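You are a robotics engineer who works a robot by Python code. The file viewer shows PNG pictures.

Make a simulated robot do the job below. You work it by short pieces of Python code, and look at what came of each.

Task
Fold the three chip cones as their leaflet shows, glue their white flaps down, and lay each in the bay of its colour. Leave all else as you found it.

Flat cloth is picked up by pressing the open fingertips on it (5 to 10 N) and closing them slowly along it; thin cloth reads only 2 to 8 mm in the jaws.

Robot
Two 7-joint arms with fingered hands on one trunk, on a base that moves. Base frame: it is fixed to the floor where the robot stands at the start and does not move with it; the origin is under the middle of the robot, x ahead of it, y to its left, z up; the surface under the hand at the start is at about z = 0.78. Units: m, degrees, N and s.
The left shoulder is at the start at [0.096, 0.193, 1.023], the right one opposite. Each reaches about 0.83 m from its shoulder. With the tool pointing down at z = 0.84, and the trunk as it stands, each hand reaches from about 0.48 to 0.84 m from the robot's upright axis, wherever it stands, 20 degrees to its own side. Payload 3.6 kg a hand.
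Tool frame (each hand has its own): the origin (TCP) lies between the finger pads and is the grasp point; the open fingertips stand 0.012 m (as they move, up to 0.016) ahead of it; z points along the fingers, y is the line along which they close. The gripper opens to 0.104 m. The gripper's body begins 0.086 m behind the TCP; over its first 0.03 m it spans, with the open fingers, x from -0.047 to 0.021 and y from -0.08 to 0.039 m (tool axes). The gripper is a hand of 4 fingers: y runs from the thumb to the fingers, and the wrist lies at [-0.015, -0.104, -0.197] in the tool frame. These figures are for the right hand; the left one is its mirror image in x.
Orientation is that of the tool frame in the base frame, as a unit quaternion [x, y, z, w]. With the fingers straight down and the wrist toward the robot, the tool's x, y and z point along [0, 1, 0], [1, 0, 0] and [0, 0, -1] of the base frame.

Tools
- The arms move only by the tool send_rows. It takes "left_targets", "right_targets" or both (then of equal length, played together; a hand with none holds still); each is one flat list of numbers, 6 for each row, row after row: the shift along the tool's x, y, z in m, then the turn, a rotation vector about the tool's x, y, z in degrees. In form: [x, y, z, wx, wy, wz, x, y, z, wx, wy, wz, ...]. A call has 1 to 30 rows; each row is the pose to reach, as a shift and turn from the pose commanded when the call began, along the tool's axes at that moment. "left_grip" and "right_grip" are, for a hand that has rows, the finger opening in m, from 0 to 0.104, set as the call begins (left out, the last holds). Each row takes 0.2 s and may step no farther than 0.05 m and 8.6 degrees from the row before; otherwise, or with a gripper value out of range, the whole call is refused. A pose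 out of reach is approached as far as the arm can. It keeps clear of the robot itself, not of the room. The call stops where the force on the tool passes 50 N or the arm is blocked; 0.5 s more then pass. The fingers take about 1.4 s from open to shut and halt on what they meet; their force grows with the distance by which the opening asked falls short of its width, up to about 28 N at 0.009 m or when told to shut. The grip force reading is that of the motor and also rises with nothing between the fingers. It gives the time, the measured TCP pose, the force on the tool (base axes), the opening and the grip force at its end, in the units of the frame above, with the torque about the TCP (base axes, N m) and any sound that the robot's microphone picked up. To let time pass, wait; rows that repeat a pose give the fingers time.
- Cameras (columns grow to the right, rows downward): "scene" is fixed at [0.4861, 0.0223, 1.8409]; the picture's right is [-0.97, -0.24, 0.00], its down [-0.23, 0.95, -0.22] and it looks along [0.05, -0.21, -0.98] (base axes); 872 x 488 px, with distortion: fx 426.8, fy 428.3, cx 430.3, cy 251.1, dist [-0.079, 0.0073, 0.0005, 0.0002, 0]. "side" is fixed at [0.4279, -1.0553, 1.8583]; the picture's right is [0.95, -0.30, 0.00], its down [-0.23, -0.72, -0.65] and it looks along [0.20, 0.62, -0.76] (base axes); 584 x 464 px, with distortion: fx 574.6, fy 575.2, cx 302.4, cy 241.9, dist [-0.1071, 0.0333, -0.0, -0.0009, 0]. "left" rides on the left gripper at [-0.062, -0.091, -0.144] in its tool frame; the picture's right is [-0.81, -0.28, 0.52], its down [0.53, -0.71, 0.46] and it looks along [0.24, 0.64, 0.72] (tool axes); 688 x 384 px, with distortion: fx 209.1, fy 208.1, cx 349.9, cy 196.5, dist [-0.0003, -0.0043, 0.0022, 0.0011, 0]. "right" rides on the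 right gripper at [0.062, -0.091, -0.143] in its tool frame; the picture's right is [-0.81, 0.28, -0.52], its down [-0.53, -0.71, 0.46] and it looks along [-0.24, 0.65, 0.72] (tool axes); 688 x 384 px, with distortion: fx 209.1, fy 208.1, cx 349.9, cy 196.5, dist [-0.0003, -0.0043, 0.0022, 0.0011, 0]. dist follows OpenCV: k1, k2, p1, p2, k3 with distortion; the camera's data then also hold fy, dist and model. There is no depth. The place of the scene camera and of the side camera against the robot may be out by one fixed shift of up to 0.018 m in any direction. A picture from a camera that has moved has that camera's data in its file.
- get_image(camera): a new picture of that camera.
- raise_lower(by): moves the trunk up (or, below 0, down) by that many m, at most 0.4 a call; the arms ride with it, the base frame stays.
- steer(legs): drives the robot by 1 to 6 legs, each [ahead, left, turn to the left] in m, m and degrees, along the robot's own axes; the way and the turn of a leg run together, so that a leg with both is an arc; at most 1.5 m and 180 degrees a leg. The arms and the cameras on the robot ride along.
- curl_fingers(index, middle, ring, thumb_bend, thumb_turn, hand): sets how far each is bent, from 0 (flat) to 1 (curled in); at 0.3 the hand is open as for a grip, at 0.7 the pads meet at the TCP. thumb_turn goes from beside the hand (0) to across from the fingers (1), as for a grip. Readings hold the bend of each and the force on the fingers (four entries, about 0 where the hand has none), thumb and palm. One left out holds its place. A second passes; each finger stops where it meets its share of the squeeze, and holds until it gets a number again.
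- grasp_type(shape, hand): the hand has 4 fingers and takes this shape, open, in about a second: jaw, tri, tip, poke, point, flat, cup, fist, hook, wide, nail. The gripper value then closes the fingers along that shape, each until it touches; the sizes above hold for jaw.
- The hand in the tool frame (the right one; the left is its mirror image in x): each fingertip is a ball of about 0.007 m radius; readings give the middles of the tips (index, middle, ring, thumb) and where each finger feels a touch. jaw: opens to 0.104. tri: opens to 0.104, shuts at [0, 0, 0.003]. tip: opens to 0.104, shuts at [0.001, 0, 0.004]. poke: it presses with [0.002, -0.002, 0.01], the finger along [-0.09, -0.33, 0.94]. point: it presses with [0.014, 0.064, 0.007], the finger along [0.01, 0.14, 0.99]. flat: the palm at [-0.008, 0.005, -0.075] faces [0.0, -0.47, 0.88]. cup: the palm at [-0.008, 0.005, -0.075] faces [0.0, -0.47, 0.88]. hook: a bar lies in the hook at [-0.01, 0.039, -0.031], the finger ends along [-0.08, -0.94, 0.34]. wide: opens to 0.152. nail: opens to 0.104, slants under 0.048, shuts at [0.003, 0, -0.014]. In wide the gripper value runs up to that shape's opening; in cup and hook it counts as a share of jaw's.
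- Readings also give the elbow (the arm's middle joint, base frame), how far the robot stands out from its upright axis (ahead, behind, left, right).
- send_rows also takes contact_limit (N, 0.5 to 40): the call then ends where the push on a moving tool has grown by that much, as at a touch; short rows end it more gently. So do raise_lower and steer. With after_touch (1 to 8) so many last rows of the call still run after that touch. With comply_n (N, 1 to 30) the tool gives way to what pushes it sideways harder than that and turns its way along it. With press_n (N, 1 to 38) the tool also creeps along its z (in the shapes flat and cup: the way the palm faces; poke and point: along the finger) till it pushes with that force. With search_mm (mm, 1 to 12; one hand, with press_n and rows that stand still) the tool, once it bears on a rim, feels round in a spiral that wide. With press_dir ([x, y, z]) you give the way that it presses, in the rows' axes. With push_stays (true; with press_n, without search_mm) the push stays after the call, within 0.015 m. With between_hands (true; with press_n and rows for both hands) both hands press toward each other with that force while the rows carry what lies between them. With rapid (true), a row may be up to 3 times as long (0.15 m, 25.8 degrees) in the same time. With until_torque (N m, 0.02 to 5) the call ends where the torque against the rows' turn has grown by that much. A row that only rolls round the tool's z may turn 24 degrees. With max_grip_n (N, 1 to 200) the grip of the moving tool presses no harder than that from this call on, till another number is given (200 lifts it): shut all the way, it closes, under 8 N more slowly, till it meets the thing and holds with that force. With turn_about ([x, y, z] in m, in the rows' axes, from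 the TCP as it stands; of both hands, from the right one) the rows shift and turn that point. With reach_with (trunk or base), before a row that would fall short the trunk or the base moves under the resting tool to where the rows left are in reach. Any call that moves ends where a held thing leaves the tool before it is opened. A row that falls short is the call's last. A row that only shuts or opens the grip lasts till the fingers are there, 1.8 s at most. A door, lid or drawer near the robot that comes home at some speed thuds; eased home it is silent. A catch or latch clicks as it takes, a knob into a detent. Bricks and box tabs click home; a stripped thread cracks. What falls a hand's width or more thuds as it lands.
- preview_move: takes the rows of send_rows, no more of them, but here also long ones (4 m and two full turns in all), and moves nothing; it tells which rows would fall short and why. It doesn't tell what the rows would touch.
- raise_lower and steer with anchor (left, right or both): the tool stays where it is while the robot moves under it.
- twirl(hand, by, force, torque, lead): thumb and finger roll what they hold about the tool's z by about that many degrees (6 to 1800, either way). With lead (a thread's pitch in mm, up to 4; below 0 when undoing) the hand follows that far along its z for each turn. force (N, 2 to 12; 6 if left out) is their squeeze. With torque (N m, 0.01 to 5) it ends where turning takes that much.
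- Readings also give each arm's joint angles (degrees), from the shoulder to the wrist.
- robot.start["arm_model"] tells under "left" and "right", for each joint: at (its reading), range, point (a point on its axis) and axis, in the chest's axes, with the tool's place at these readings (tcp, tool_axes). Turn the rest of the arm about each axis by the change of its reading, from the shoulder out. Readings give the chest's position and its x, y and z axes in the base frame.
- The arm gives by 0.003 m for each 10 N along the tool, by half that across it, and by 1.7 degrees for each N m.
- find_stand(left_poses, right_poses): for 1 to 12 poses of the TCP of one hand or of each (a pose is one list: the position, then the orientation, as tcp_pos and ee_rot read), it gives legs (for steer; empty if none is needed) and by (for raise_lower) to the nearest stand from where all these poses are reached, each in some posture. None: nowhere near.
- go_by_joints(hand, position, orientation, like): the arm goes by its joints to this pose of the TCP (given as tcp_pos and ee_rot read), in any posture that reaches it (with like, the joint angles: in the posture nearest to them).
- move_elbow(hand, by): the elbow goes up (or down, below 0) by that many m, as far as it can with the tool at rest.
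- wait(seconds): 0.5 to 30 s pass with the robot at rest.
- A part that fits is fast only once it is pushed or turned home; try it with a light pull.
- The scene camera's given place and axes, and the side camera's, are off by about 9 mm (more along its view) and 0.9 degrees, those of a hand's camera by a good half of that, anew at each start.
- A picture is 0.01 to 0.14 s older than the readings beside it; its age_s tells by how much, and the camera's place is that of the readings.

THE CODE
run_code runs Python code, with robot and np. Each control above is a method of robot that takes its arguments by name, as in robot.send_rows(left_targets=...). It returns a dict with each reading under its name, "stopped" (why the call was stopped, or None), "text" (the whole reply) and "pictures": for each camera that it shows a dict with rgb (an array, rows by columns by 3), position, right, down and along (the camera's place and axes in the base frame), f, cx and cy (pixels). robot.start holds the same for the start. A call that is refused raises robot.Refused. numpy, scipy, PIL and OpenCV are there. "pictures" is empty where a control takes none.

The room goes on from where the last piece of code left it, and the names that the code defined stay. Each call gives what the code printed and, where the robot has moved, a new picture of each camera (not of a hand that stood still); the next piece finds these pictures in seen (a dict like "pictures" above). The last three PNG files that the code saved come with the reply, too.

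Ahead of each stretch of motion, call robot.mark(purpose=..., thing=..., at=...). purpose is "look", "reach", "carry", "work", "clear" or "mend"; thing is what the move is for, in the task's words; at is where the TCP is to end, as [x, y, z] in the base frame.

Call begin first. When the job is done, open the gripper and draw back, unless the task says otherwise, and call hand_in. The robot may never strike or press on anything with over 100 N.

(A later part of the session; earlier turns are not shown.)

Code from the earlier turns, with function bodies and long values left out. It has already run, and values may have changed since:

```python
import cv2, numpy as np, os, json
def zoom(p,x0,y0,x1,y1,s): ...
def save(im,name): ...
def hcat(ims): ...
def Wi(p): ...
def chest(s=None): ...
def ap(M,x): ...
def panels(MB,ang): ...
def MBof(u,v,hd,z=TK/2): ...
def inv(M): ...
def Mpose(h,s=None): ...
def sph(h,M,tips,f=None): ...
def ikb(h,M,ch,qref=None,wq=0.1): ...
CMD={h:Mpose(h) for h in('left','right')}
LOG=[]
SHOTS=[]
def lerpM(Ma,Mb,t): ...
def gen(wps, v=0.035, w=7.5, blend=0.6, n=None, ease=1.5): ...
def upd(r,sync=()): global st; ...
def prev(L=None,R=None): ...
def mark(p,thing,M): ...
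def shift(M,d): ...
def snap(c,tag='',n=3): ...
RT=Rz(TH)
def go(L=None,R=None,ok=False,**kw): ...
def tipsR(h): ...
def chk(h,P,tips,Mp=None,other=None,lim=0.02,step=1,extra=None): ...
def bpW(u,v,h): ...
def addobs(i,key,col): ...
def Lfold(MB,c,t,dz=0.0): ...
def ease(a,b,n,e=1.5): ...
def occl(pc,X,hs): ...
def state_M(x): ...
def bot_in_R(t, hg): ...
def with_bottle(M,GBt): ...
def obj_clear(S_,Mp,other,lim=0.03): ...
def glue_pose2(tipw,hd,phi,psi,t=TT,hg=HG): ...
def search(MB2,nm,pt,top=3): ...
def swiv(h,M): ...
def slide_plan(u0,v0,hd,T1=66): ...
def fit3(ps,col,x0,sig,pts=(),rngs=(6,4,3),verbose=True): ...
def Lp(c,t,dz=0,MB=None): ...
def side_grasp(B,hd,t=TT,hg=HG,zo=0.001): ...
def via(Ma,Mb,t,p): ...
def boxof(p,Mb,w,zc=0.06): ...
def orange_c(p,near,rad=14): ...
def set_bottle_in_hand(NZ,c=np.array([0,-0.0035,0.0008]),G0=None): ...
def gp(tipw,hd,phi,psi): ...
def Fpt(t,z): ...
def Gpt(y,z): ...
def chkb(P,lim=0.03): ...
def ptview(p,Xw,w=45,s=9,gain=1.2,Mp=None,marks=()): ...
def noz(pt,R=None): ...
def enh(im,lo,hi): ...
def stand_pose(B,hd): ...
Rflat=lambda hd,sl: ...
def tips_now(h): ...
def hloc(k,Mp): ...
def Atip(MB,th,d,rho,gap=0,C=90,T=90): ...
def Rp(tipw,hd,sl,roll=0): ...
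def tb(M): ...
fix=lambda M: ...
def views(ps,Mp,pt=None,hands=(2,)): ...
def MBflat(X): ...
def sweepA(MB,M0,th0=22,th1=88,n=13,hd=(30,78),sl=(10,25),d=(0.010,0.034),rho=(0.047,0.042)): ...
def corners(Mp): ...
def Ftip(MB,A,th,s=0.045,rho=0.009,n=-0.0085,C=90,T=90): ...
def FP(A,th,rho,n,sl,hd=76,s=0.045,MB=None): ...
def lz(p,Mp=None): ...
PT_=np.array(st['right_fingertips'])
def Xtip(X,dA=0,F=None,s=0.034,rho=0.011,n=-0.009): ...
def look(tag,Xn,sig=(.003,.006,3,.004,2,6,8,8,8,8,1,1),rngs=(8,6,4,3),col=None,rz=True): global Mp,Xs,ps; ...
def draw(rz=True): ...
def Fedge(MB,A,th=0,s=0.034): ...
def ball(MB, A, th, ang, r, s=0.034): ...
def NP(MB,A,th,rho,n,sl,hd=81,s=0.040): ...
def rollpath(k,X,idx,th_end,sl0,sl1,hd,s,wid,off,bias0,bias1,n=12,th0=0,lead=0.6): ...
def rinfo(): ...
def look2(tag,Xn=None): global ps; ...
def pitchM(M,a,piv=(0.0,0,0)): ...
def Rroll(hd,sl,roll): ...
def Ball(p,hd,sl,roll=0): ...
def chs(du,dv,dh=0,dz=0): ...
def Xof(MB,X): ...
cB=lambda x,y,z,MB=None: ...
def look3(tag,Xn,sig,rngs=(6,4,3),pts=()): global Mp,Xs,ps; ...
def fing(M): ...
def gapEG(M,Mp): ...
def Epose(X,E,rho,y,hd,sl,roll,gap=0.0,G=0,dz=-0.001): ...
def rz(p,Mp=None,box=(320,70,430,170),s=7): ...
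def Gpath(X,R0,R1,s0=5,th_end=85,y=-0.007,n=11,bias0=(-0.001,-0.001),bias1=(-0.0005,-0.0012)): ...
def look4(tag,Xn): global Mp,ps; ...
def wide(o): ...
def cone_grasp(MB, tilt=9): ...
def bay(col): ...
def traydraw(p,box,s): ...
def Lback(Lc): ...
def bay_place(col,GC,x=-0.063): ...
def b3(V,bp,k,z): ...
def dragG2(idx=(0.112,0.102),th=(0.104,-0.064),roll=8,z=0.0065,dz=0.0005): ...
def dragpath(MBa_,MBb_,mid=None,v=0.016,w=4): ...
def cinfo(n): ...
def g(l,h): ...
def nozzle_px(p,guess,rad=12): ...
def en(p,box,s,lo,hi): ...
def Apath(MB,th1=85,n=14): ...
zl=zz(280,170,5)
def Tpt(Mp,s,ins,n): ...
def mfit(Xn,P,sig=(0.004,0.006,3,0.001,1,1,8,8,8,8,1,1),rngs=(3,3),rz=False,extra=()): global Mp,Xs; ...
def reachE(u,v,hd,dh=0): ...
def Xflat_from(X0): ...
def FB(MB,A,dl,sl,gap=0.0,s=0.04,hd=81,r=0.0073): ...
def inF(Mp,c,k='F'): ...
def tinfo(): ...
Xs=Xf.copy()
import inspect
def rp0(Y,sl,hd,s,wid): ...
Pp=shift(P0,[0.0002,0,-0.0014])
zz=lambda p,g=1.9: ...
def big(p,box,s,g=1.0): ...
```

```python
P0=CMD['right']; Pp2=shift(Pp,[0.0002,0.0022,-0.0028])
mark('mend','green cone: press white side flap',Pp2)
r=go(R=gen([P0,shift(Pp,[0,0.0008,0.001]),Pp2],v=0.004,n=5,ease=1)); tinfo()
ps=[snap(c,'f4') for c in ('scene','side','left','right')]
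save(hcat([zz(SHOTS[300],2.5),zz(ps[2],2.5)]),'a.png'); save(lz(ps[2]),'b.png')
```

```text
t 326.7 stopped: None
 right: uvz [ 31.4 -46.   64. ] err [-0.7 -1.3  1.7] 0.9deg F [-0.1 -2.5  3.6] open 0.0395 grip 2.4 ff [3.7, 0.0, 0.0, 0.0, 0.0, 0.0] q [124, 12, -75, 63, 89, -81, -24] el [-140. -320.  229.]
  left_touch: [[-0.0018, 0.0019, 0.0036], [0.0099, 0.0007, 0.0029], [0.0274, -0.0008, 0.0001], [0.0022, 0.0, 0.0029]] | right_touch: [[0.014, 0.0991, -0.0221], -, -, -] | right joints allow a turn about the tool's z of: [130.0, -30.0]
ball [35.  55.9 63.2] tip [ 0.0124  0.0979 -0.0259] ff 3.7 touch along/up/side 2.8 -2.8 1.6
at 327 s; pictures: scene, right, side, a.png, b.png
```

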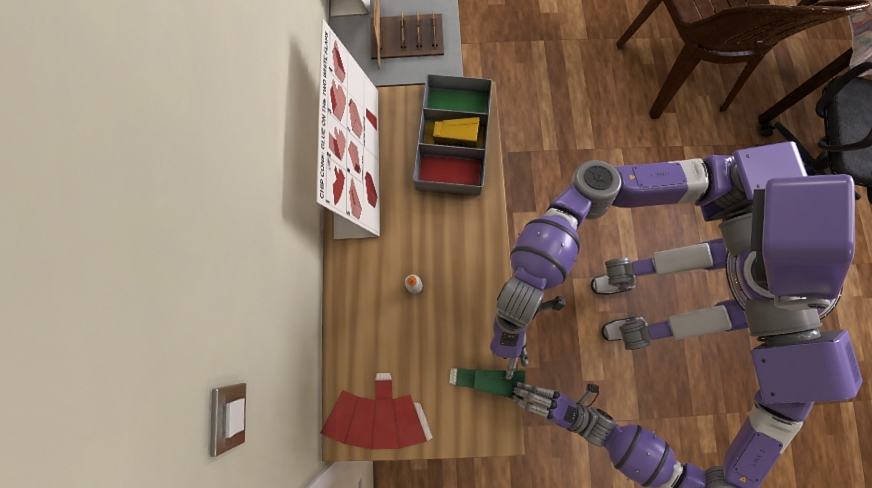

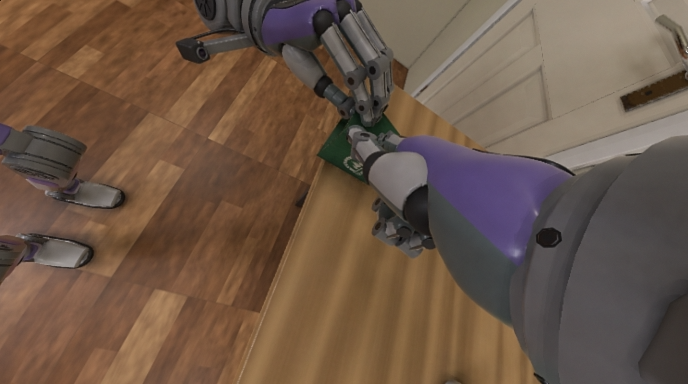

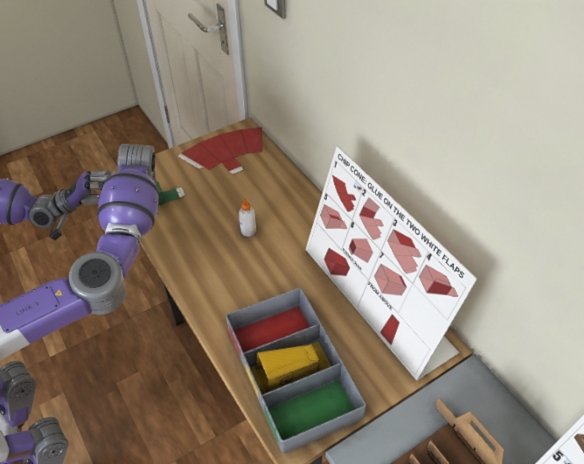

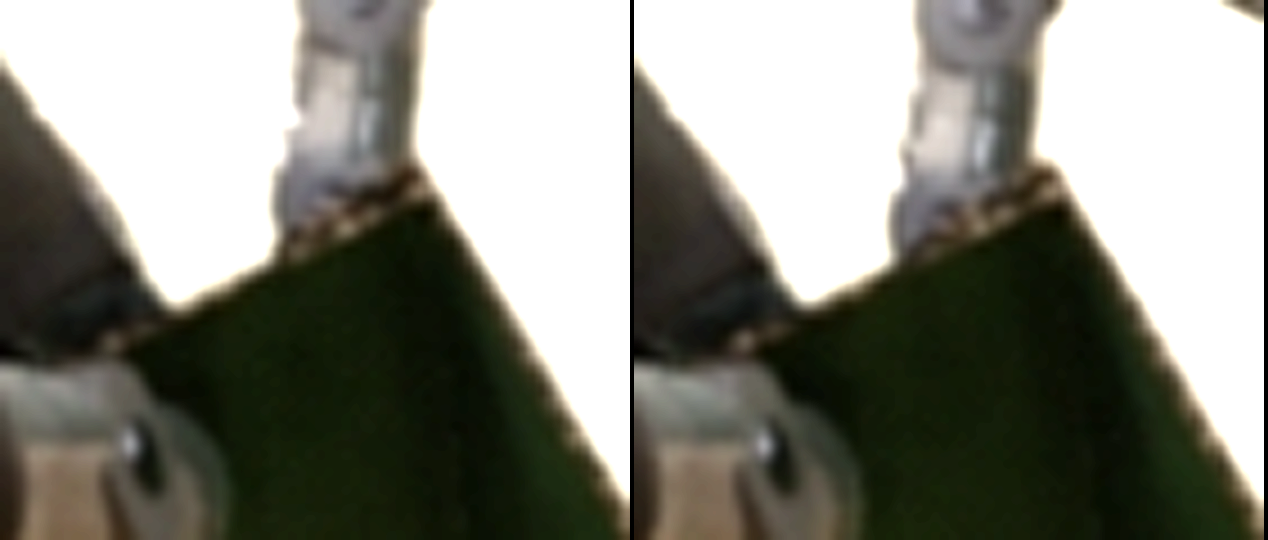

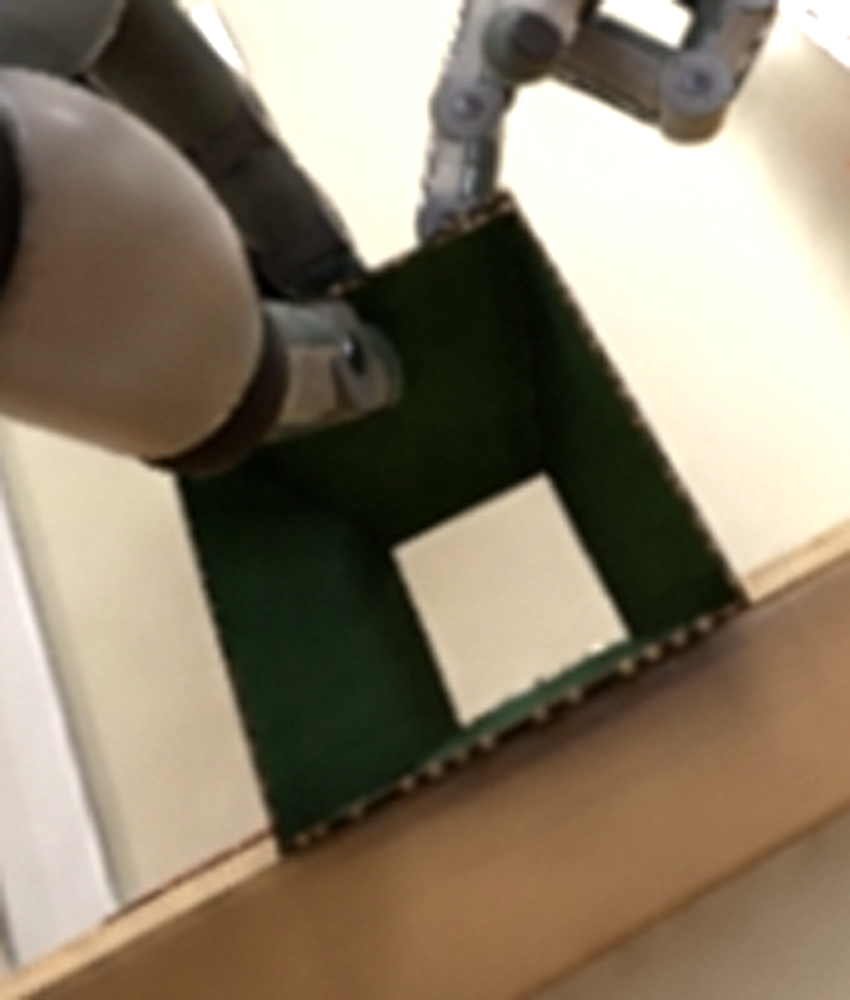

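```python
mark('work','green cone: press white side flap',Pp2)
r=upd(robot.wait(seconds=7.5)); tinfo()
P0=CMD['right']; Pu=shift(P0,[0.0005,-0.002,0.010])
mark('clear','green cone: white side flap',Pu)
r=go(R=[lerpM(P0,Pu,t) for t in ease(0,1,3)]); tinfo()
ps=[snap(c,'f5') for c in ('scene','side','left','right')]
save(hcat([zz(SHOTS[304],2.5),zz(ps[2],2.5)]),'a.png'); save(lz(ps[2]),'b.png')
```

```text
ball [35.3 56.1 63.3] tip [ 0.0124  0.0979 -0.0259] ff 3.5 touch along/up/side 2.1 -2.5 0.7
t 335.1 stopped: None
 right: uvz [ 31.9 -47.3  72.2] err [-0.7 -0.5 -0.1] 0.5deg F [-0.4  0.2  0.6] open 0.039 grip 0.0 ff [0.0, 0.0, 0.0, 0.1, 0.1, 0.0] q [125, 11, -75, 62, 90, -82, -24] el [-142. -320.  237.]
  left_touch: [[-0.0022, 0.002, 0.0038], [0.0104, 0.0005, 0.0041], [0.0286, -0.0006, 0.0003], [0.0014, -0.0003, 0.0033]] | right joints allow a turn about the tool's z of: [140.0, -30.0]
ball [36.2 54.4 71.2] tip [ 0.0118  0.0975 -0.0266] ff 0.0 no touch reading
at 335 s; pictures: scene, right, side, a.png, b.png
```

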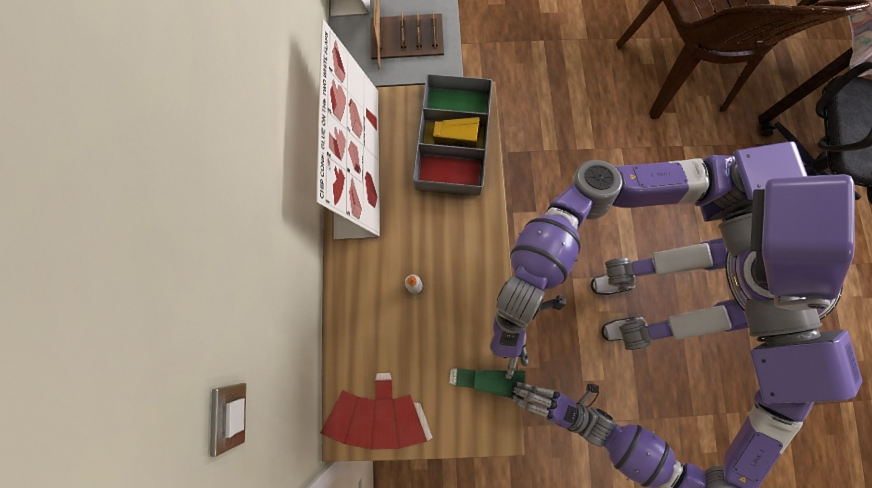

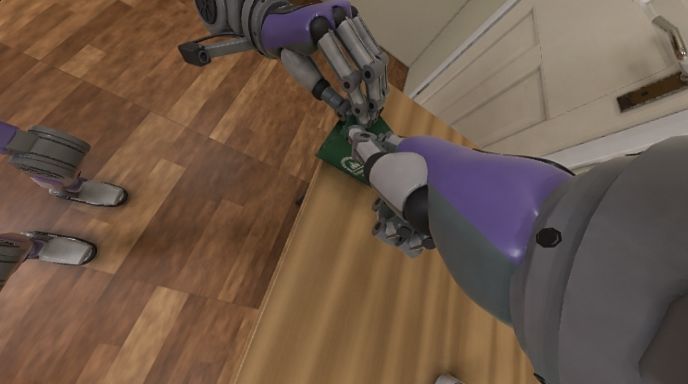

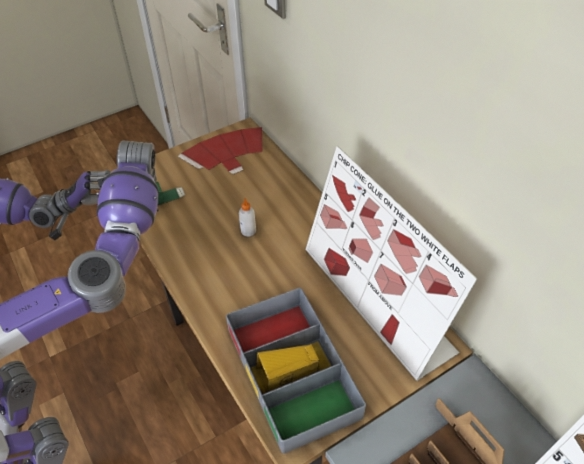

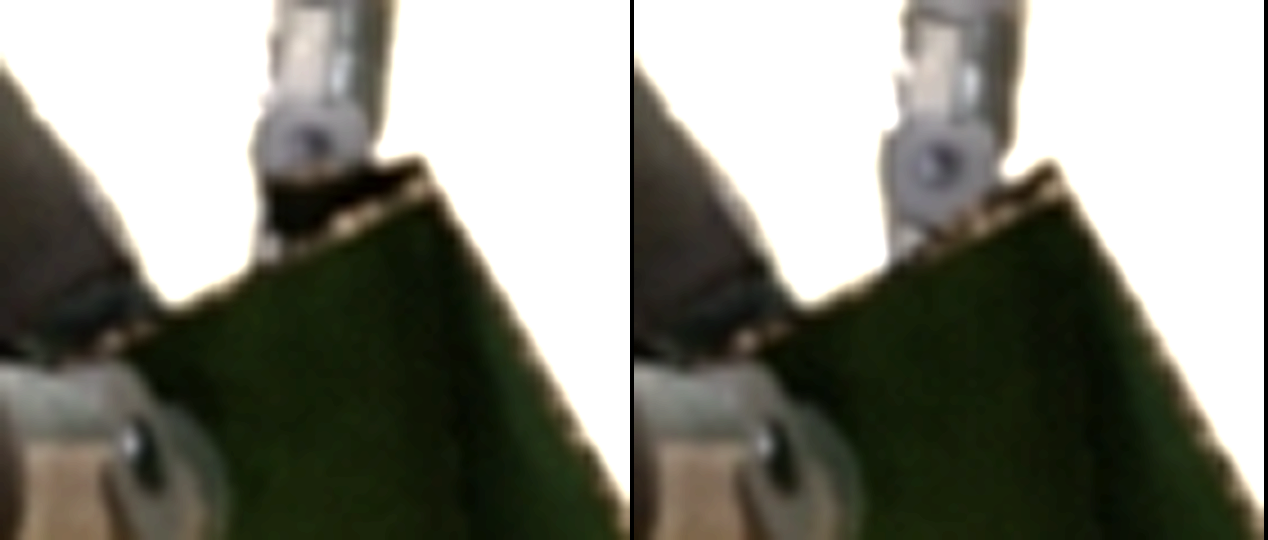

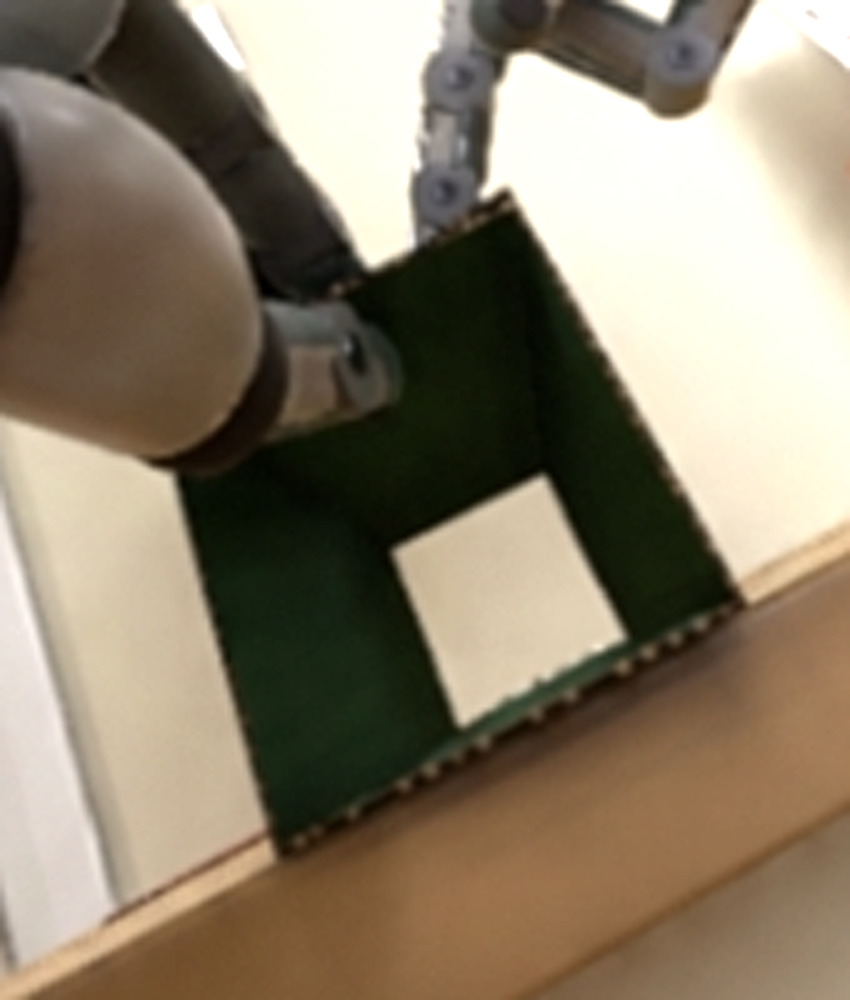

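```python
Xn=Xs.copy(); Xn[3]=0.0008; Xn[5]=0; Xn[6:10]=[91,89.4,88,92]
mfit(Xn,dict(M1=(745,603),M2=(280,857),M4=(515,205),N1=(628,637),N2=(460,727),N3=(391,549),N4=(543,474)))
print(Xs.round(4))
import linecache
fn=inspect.getsourcefile(pitchM) or pitchM.__code__.co_filename; print(fn)
keys=[k for k in linecache.cache if 'code' in k or k.startswith('<')]; print(len(keys),keys[:3],keys[-3:])
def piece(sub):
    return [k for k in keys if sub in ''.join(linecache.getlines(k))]
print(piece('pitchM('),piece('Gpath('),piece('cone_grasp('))
```

```text
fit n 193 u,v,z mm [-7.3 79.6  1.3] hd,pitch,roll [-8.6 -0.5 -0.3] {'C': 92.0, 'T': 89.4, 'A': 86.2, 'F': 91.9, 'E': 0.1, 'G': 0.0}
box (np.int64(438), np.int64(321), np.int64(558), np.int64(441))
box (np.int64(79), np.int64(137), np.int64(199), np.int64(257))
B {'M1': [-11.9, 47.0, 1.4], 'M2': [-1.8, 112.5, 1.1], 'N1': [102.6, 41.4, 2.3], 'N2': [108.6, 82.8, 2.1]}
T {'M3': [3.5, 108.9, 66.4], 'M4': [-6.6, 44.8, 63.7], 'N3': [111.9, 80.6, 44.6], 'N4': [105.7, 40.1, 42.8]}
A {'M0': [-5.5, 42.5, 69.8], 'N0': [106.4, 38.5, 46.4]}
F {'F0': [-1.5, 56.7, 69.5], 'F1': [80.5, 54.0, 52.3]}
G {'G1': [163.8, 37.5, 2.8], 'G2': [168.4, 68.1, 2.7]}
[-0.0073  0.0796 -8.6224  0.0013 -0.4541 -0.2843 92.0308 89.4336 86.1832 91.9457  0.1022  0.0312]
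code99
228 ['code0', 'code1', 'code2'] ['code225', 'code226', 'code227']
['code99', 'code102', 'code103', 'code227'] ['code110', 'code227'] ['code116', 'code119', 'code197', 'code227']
at 335 s; pictures: a.png, b.png
```

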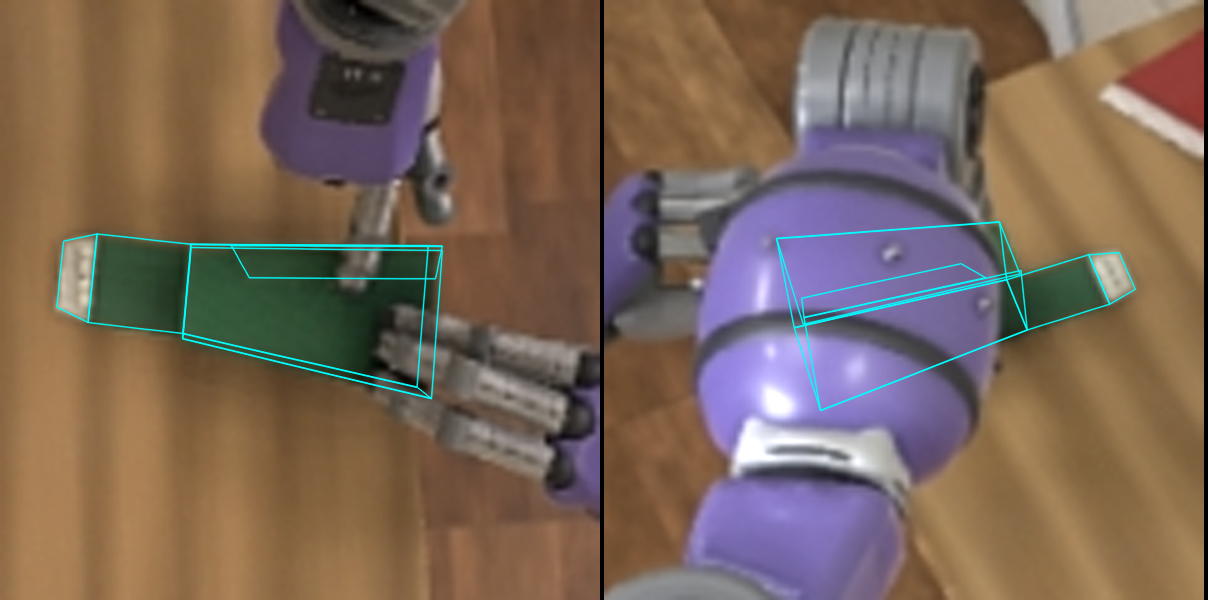

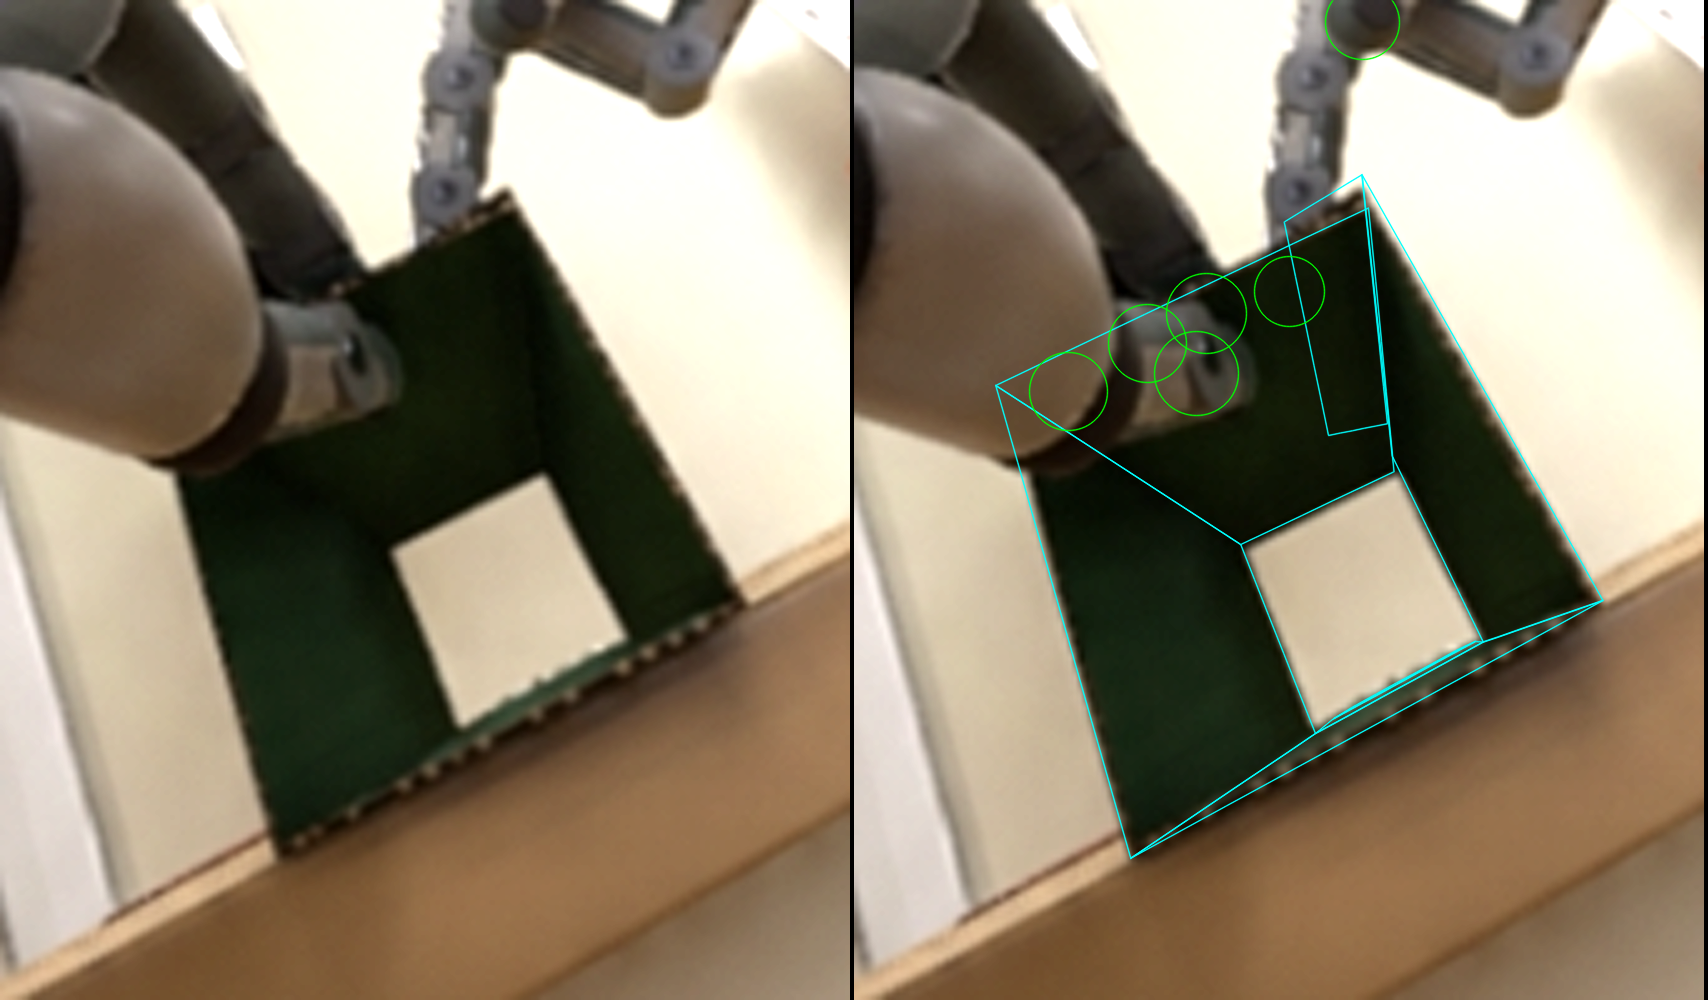

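```python
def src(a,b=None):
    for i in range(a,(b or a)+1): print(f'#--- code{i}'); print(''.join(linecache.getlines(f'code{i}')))
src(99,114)
for i in range(68,77): print(i,tb(Mpose('left',LOG[i])) if 'left_tcp_pos' in LOG[i] else None, (np.array(LOG[i]['left_wrist_force'])@RT).round(1))
```

```text
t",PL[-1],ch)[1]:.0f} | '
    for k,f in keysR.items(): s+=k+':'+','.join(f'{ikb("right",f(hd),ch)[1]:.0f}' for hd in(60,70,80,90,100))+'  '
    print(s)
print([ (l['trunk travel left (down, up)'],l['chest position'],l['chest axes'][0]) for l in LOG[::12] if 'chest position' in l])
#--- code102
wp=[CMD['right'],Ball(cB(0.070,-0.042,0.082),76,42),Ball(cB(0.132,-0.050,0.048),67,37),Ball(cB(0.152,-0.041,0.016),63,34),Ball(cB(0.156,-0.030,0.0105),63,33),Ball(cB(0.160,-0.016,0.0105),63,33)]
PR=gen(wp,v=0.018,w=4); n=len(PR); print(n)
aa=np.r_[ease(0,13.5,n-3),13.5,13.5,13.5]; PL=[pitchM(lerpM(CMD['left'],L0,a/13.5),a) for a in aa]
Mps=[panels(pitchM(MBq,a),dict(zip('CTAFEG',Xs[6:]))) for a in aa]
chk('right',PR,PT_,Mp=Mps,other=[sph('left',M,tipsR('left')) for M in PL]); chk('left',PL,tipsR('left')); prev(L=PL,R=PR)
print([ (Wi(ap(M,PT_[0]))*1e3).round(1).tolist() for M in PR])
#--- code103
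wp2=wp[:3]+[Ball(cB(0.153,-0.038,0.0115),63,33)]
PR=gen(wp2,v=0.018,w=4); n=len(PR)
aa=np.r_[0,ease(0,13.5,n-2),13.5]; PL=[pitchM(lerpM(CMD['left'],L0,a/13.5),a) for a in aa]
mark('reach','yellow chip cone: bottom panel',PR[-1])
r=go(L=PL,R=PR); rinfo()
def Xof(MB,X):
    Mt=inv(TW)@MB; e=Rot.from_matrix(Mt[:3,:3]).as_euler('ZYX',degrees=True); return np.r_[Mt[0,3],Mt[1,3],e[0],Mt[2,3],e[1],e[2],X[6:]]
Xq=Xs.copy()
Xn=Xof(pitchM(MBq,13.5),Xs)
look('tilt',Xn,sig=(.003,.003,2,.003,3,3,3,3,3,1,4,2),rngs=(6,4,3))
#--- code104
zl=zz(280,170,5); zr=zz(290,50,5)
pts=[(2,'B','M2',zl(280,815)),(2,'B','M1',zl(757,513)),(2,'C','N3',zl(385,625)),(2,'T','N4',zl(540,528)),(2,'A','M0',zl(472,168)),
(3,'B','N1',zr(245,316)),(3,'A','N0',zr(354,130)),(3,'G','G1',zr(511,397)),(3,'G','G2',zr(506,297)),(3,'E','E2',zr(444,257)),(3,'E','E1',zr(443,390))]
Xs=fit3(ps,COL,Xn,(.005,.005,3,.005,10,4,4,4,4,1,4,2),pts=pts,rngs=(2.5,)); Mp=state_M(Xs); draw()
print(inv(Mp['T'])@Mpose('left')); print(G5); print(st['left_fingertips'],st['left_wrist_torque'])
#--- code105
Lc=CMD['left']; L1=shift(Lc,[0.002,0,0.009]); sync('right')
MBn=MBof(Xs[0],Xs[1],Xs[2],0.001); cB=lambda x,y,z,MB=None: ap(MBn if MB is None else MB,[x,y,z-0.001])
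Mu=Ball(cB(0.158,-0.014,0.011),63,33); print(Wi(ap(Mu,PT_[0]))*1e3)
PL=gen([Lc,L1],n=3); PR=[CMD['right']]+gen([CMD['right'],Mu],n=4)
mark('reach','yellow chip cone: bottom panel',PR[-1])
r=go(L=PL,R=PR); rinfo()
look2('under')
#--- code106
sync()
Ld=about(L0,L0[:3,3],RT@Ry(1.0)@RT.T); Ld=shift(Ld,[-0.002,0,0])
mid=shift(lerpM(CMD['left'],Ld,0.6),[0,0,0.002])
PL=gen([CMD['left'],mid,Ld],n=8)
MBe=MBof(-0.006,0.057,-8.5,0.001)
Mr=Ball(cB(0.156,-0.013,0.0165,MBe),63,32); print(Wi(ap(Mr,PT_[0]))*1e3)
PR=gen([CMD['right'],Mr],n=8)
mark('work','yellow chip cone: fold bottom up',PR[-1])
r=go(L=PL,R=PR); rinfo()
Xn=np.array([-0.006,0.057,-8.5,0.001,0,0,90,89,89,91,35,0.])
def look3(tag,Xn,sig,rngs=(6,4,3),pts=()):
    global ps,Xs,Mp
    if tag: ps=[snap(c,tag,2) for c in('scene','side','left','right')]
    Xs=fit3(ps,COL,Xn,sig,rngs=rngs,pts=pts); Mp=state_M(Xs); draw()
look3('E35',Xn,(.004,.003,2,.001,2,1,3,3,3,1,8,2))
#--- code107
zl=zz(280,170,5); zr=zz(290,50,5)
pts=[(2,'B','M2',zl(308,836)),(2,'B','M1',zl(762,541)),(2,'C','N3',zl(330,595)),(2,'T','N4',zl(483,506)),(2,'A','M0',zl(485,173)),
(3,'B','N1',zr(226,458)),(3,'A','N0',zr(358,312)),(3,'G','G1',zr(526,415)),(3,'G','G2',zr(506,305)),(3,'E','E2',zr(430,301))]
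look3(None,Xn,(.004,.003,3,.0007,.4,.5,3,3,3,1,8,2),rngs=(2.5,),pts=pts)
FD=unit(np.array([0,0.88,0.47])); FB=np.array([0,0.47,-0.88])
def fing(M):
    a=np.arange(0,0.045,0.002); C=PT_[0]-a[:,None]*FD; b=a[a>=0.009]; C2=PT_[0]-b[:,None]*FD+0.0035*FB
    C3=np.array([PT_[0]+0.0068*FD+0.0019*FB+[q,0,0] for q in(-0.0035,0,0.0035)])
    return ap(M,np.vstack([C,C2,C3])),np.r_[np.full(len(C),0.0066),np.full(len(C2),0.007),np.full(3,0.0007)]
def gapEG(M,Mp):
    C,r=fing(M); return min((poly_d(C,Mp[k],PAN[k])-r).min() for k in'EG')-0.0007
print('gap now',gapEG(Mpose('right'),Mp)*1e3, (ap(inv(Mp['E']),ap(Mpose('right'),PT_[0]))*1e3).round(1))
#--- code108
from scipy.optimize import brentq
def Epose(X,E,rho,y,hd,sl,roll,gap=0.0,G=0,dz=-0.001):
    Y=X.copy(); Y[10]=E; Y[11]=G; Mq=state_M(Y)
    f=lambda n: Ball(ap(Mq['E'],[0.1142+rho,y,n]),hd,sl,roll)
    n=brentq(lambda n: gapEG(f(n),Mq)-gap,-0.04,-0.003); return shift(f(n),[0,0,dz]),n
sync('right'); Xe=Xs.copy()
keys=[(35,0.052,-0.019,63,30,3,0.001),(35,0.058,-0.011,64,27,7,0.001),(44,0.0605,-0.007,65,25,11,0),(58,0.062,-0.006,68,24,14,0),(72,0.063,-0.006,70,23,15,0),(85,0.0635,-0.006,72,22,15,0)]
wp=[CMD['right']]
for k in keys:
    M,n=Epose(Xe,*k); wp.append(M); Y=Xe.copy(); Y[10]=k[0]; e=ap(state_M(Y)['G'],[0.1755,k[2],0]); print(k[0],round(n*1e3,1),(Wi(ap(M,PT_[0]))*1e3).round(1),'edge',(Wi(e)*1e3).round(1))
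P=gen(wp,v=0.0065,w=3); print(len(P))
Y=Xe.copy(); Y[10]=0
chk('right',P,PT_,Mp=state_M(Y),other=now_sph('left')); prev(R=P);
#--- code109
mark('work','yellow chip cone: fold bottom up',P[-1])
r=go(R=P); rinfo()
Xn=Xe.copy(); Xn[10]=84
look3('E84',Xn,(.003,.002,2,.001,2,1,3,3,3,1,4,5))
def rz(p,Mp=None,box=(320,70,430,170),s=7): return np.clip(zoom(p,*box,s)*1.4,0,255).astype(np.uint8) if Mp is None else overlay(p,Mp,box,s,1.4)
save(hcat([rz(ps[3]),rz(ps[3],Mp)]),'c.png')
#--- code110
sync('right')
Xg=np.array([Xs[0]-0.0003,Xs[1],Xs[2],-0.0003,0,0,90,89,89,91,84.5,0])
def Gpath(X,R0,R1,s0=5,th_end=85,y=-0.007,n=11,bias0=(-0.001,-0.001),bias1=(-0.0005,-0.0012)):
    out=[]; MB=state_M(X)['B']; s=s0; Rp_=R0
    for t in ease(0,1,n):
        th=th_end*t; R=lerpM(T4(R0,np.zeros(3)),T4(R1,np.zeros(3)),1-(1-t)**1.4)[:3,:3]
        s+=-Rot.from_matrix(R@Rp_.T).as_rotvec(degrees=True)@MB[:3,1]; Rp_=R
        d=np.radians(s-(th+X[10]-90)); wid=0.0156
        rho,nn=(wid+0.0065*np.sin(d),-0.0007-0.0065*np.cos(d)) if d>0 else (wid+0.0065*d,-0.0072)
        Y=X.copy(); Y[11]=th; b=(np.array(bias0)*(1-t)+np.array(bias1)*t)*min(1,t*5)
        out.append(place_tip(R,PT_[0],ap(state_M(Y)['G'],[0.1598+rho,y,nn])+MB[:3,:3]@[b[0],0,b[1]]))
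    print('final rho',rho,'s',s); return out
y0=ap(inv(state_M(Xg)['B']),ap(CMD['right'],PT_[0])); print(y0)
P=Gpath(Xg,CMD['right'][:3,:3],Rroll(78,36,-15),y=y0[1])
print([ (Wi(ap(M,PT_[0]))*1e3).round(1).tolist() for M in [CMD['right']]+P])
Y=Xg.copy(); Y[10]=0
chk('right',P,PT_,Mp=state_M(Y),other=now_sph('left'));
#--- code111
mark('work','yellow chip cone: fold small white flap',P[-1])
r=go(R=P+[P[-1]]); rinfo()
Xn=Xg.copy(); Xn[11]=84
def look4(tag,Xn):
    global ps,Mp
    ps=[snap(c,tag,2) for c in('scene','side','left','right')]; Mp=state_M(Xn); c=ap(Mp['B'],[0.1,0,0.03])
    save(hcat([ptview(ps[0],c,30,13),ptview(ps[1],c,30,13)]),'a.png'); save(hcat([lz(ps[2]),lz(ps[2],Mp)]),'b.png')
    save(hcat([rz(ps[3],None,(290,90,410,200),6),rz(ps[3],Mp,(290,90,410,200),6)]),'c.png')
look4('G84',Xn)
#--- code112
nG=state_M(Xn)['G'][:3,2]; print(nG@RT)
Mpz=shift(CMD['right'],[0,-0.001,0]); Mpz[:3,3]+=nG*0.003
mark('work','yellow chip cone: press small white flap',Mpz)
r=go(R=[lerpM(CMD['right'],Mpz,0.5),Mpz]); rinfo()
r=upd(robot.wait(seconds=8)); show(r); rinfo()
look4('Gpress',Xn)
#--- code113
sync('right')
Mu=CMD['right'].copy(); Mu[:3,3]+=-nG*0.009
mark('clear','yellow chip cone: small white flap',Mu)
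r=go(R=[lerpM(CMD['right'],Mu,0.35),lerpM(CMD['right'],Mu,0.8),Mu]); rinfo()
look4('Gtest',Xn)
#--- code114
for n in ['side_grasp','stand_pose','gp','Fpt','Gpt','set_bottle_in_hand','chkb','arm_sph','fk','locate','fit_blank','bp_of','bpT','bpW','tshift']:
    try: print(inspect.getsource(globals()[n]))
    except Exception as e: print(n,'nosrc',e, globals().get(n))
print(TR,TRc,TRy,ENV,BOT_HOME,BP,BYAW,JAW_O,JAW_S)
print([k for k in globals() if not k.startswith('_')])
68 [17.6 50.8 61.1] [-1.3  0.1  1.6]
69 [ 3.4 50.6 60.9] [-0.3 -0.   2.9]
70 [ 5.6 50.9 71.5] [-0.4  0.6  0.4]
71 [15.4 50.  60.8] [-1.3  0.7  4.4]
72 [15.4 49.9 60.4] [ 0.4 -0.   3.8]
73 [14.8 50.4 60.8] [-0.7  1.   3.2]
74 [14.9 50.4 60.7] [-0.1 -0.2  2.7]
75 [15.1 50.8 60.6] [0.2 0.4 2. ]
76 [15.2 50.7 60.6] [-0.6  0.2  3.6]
at 335 s; pictures: none, as the robot has not moved
```

```python
seamz=zz
def zz(x0,y0,s): return lambda x,y: (x0+(x+0.5)/s-0.5,y0+(y+0.5)/s-0.5)
print(zl(100,100),zz(280,170,5)(100,100))
MB0=MBof(Xs[0],Xs[1],Xs[2],0.001); L0=CMD['left'].copy(); GLB=inv(MB0)@L0
ch=chest()
for v_,h_ in((0.058,-8),(0.058,-12),(0.055,-12),(0.052,-12),(0.052,-8)):
    M=MBof(-0.008,v_,h_,0.001); print(v_,h_,'grasp',round(ikb('right',cone_grasp(M),ch)[1]),round(ikb('right',shift(cone_grasp(M),[0,0,0.06]),ch)[1]),'left',round(ikb('left',M@GLB,ch)[1]),round(ikb('left',pitchM(M@GLB,13.5),ch)[1]))
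MB1=MBof(-0.007,0.055,-11.5,0.001); Lf=MB1@GLB; L1=shift(pitchM(Lf,13.5),[0.002,0,0.0115])
wp=[CMD['right'],Ball(cB(0.062,-0.040,0.094,MB1),76,42),Ball(cB(0.134,-0.054,0.052,MB1),67,37),Ball(cB(0.153,-0.042,0.0135,MB1),63,33),Ball(cB(0.158,-0.014,0.011,MB1),63,33)]
PR=gen(wp,v=0.021,w=4); n=len(PR); print(n)
PL=[L0]+gen([L0,shift(lerpM(L0,L1,0.3),[0,0.003,0.002]),L1],n=n-4)+[L1]*3
Mps=[panels(M@inv(GLB),dict(zip('CTAFEG',Xs[6:]))) for M in PL]
chk('right',PR,PT_,Mp=Mps,other=[sph('left',M,tipsR('left')) for M in PL]); chk('left',PL,tipsR('left')); prev(L=PL,R=PR)
print([ (Wi(ap(M,PT_[0]))*1e3).round(1).tolist() for M in PR]); print([tb(M).tolist() for M in PL])
```

```text
[299.5 189.5] (299.6, 189.6)
0.058 -8 grasp 11 10 left 27 25
0.058 -12 grasp 11 9 left 25 25
0.055 -12 grasp 12 10 left 27 25
0.052 -12 grasp 12 11 left 27 25
0.052 -8 grasp 13 11 left 27 27
12
right 12 rows margin 33 maxstep 5 (array([125.,  12., -76.,  62.,  91., -82., -24.]), array([117.,  16., -76.,  53.,  87., -63., -23.]))
    T:10(idx7@0) A:6(idx7@0) F:4(idx7@0) table:4(idx7@11) B:14(th8@11) E:5(idx4@11) G:7(idx4@11)
left 12 rows margin 10 maxstep 12 (array([  78.,   59.,  -71.,  102., -105.,  -43.,  162.]), array([ 108.,   52., -116.,   97.,  -98.,  -74.,  158.]))
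    
preview: every row is in reach
left fingertips at the last pose, as now bent (base frame): [[0.298, 0.048, 0.86], [0.3, 0.06, 0.862], [0.301, 0.078, 0.862], [0.299, 0.053, 0.85]]
right fingertips at the last pose, as now bent (base frame): [[0.447, 0.048, 0.794], [0.448, -0.056, 0.833], [0.462, -0.061, 0.84], [0.412, 0.015, 0.817]]
[[37.0, 47.1, 72.7], [40.7, 29.0, 81.6], [46.6, 12.8, 87.1], [57.6, 0.6, 85.5], [73.3, -7.5, 77.0], [90.4, -14.7, 66.4], [106.1, -20.2, 55.0], [118.3, -21.7, 41.8], [127.3, -19.3, 26.8], [135.4, -12.4, 14.9], [142.7, 3.8, 11.6], [145.0, 9.8, 11.0]]
[[11.9, 78.9, 62.0], [11.3, 78.1, 62.9], [9.4, 75.7, 65.8], [7.5, 72.4, 68.1], [5.6, 68.2, 69.7], [3.7, 63.7, 71.2], [1.9, 59.2, 72.6], [-0.0, 54.7, 74.1], [-0.7, 53.3, 74.6], [-0.7, 53.3, 74.6], [-0.7, 53.3, 74.6], [-0.7, 53.3, 74.6]]
at 335 s; pictures: scene, side
```

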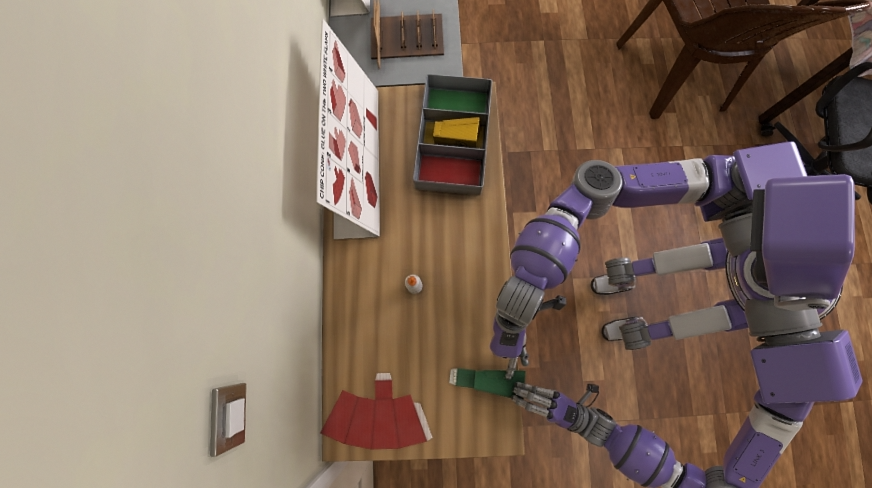

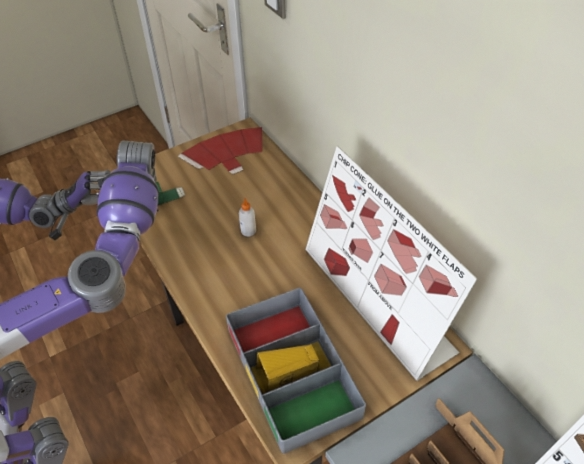

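```python
mark('reach','green chip cone: bottom panel',PR[-1])
r=go(L=PL,R=PR); tinfo()
ps=[snap(c,'e1') for c in ('scene','side','left','right')]
Xn=Xof(L1@inv(GLB),Xs); print(Xn.round(3)); Mp=state_M(Xn); draw(rz=True)
```

```text
t 338.0 stopped: None
 left: uvz [-0.6 52.3 73.7] err [ 0.1 -0.9 -0.9] 0.4deg F [ 0.3 -0.5  0.7] open 0.0 grip 18.0 ff [11.9, 3.5, 1.6, 0.0, 16.4, 0.1] q [76, 53, -70, 97, -119, -54, 165] el [-394.  310.   84.]
 right: uvz [112.8 -82.9  -3.4] err [1.1 0.1 1.9] 0.2deg F [ 0.1 -0.1  1. ] open 0.0391 grip 0.1 ff [0.0, 0.0, 0.0, 0.0, 0.0, 0.0] q [116, 16, -73, 53, 84, -64, -23] el [-147. -342.  188.]
  left_touch: [[-0.0022, 0.0025, 0.0032], [0.0105, 0.0009, 0.0026], [0.0262, -0.0017, -0.0009], [0.0022, 0.0004, 0.0038]] | left joints allow a turn about the tool's z of: [200.0, -220.0] | right joints allow a turn about the tool's z of: [110.0, -20.0]
ball [147.4  11.   14.9] tip [ 0.0118  0.0975 -0.0266] ff 0.0 no touch reading
[ -0.005   0.055 -11.818   0.011 -13.224   2.74   92.031  89.434  86.183  91.946   0.102   0.031]
box (np.int64(440), np.int64(310), np.int64(560), np.int64(430))
box (np.int64(80), np.int64(138), np.int64(200), np.int64(258))
B {'M1': [-11.1, 22.6, 9.4], 'M2': [1.9, 87.5, 12.5], 'N1': [99.7, 11.3, 36.0], 'N2': [107.6, 52.4, 37.9]}
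T {'M3': [-7.9, 83.3, 77.2], 'M4': [-20.2, 19.8, 71.2], 'N3': [101.1, 49.7, 80.0], 'N4': [93.6, 9.6, 76.2]}
A {'M0': [-20.6, 17.4, 77.3], 'N0': [93.3, 7.9, 79.8]}
F {'F0': [-16.0, 31.3, 78.2], 'F1': [67.6, 24.7, 80.0]}
G {'G1': [159.0, 4.4, 50.3], 'G2': [165.0, 34.7, 51.8]}
at 338 s; pictures: scene, right, left, side, a.png, b.png, c.png
```

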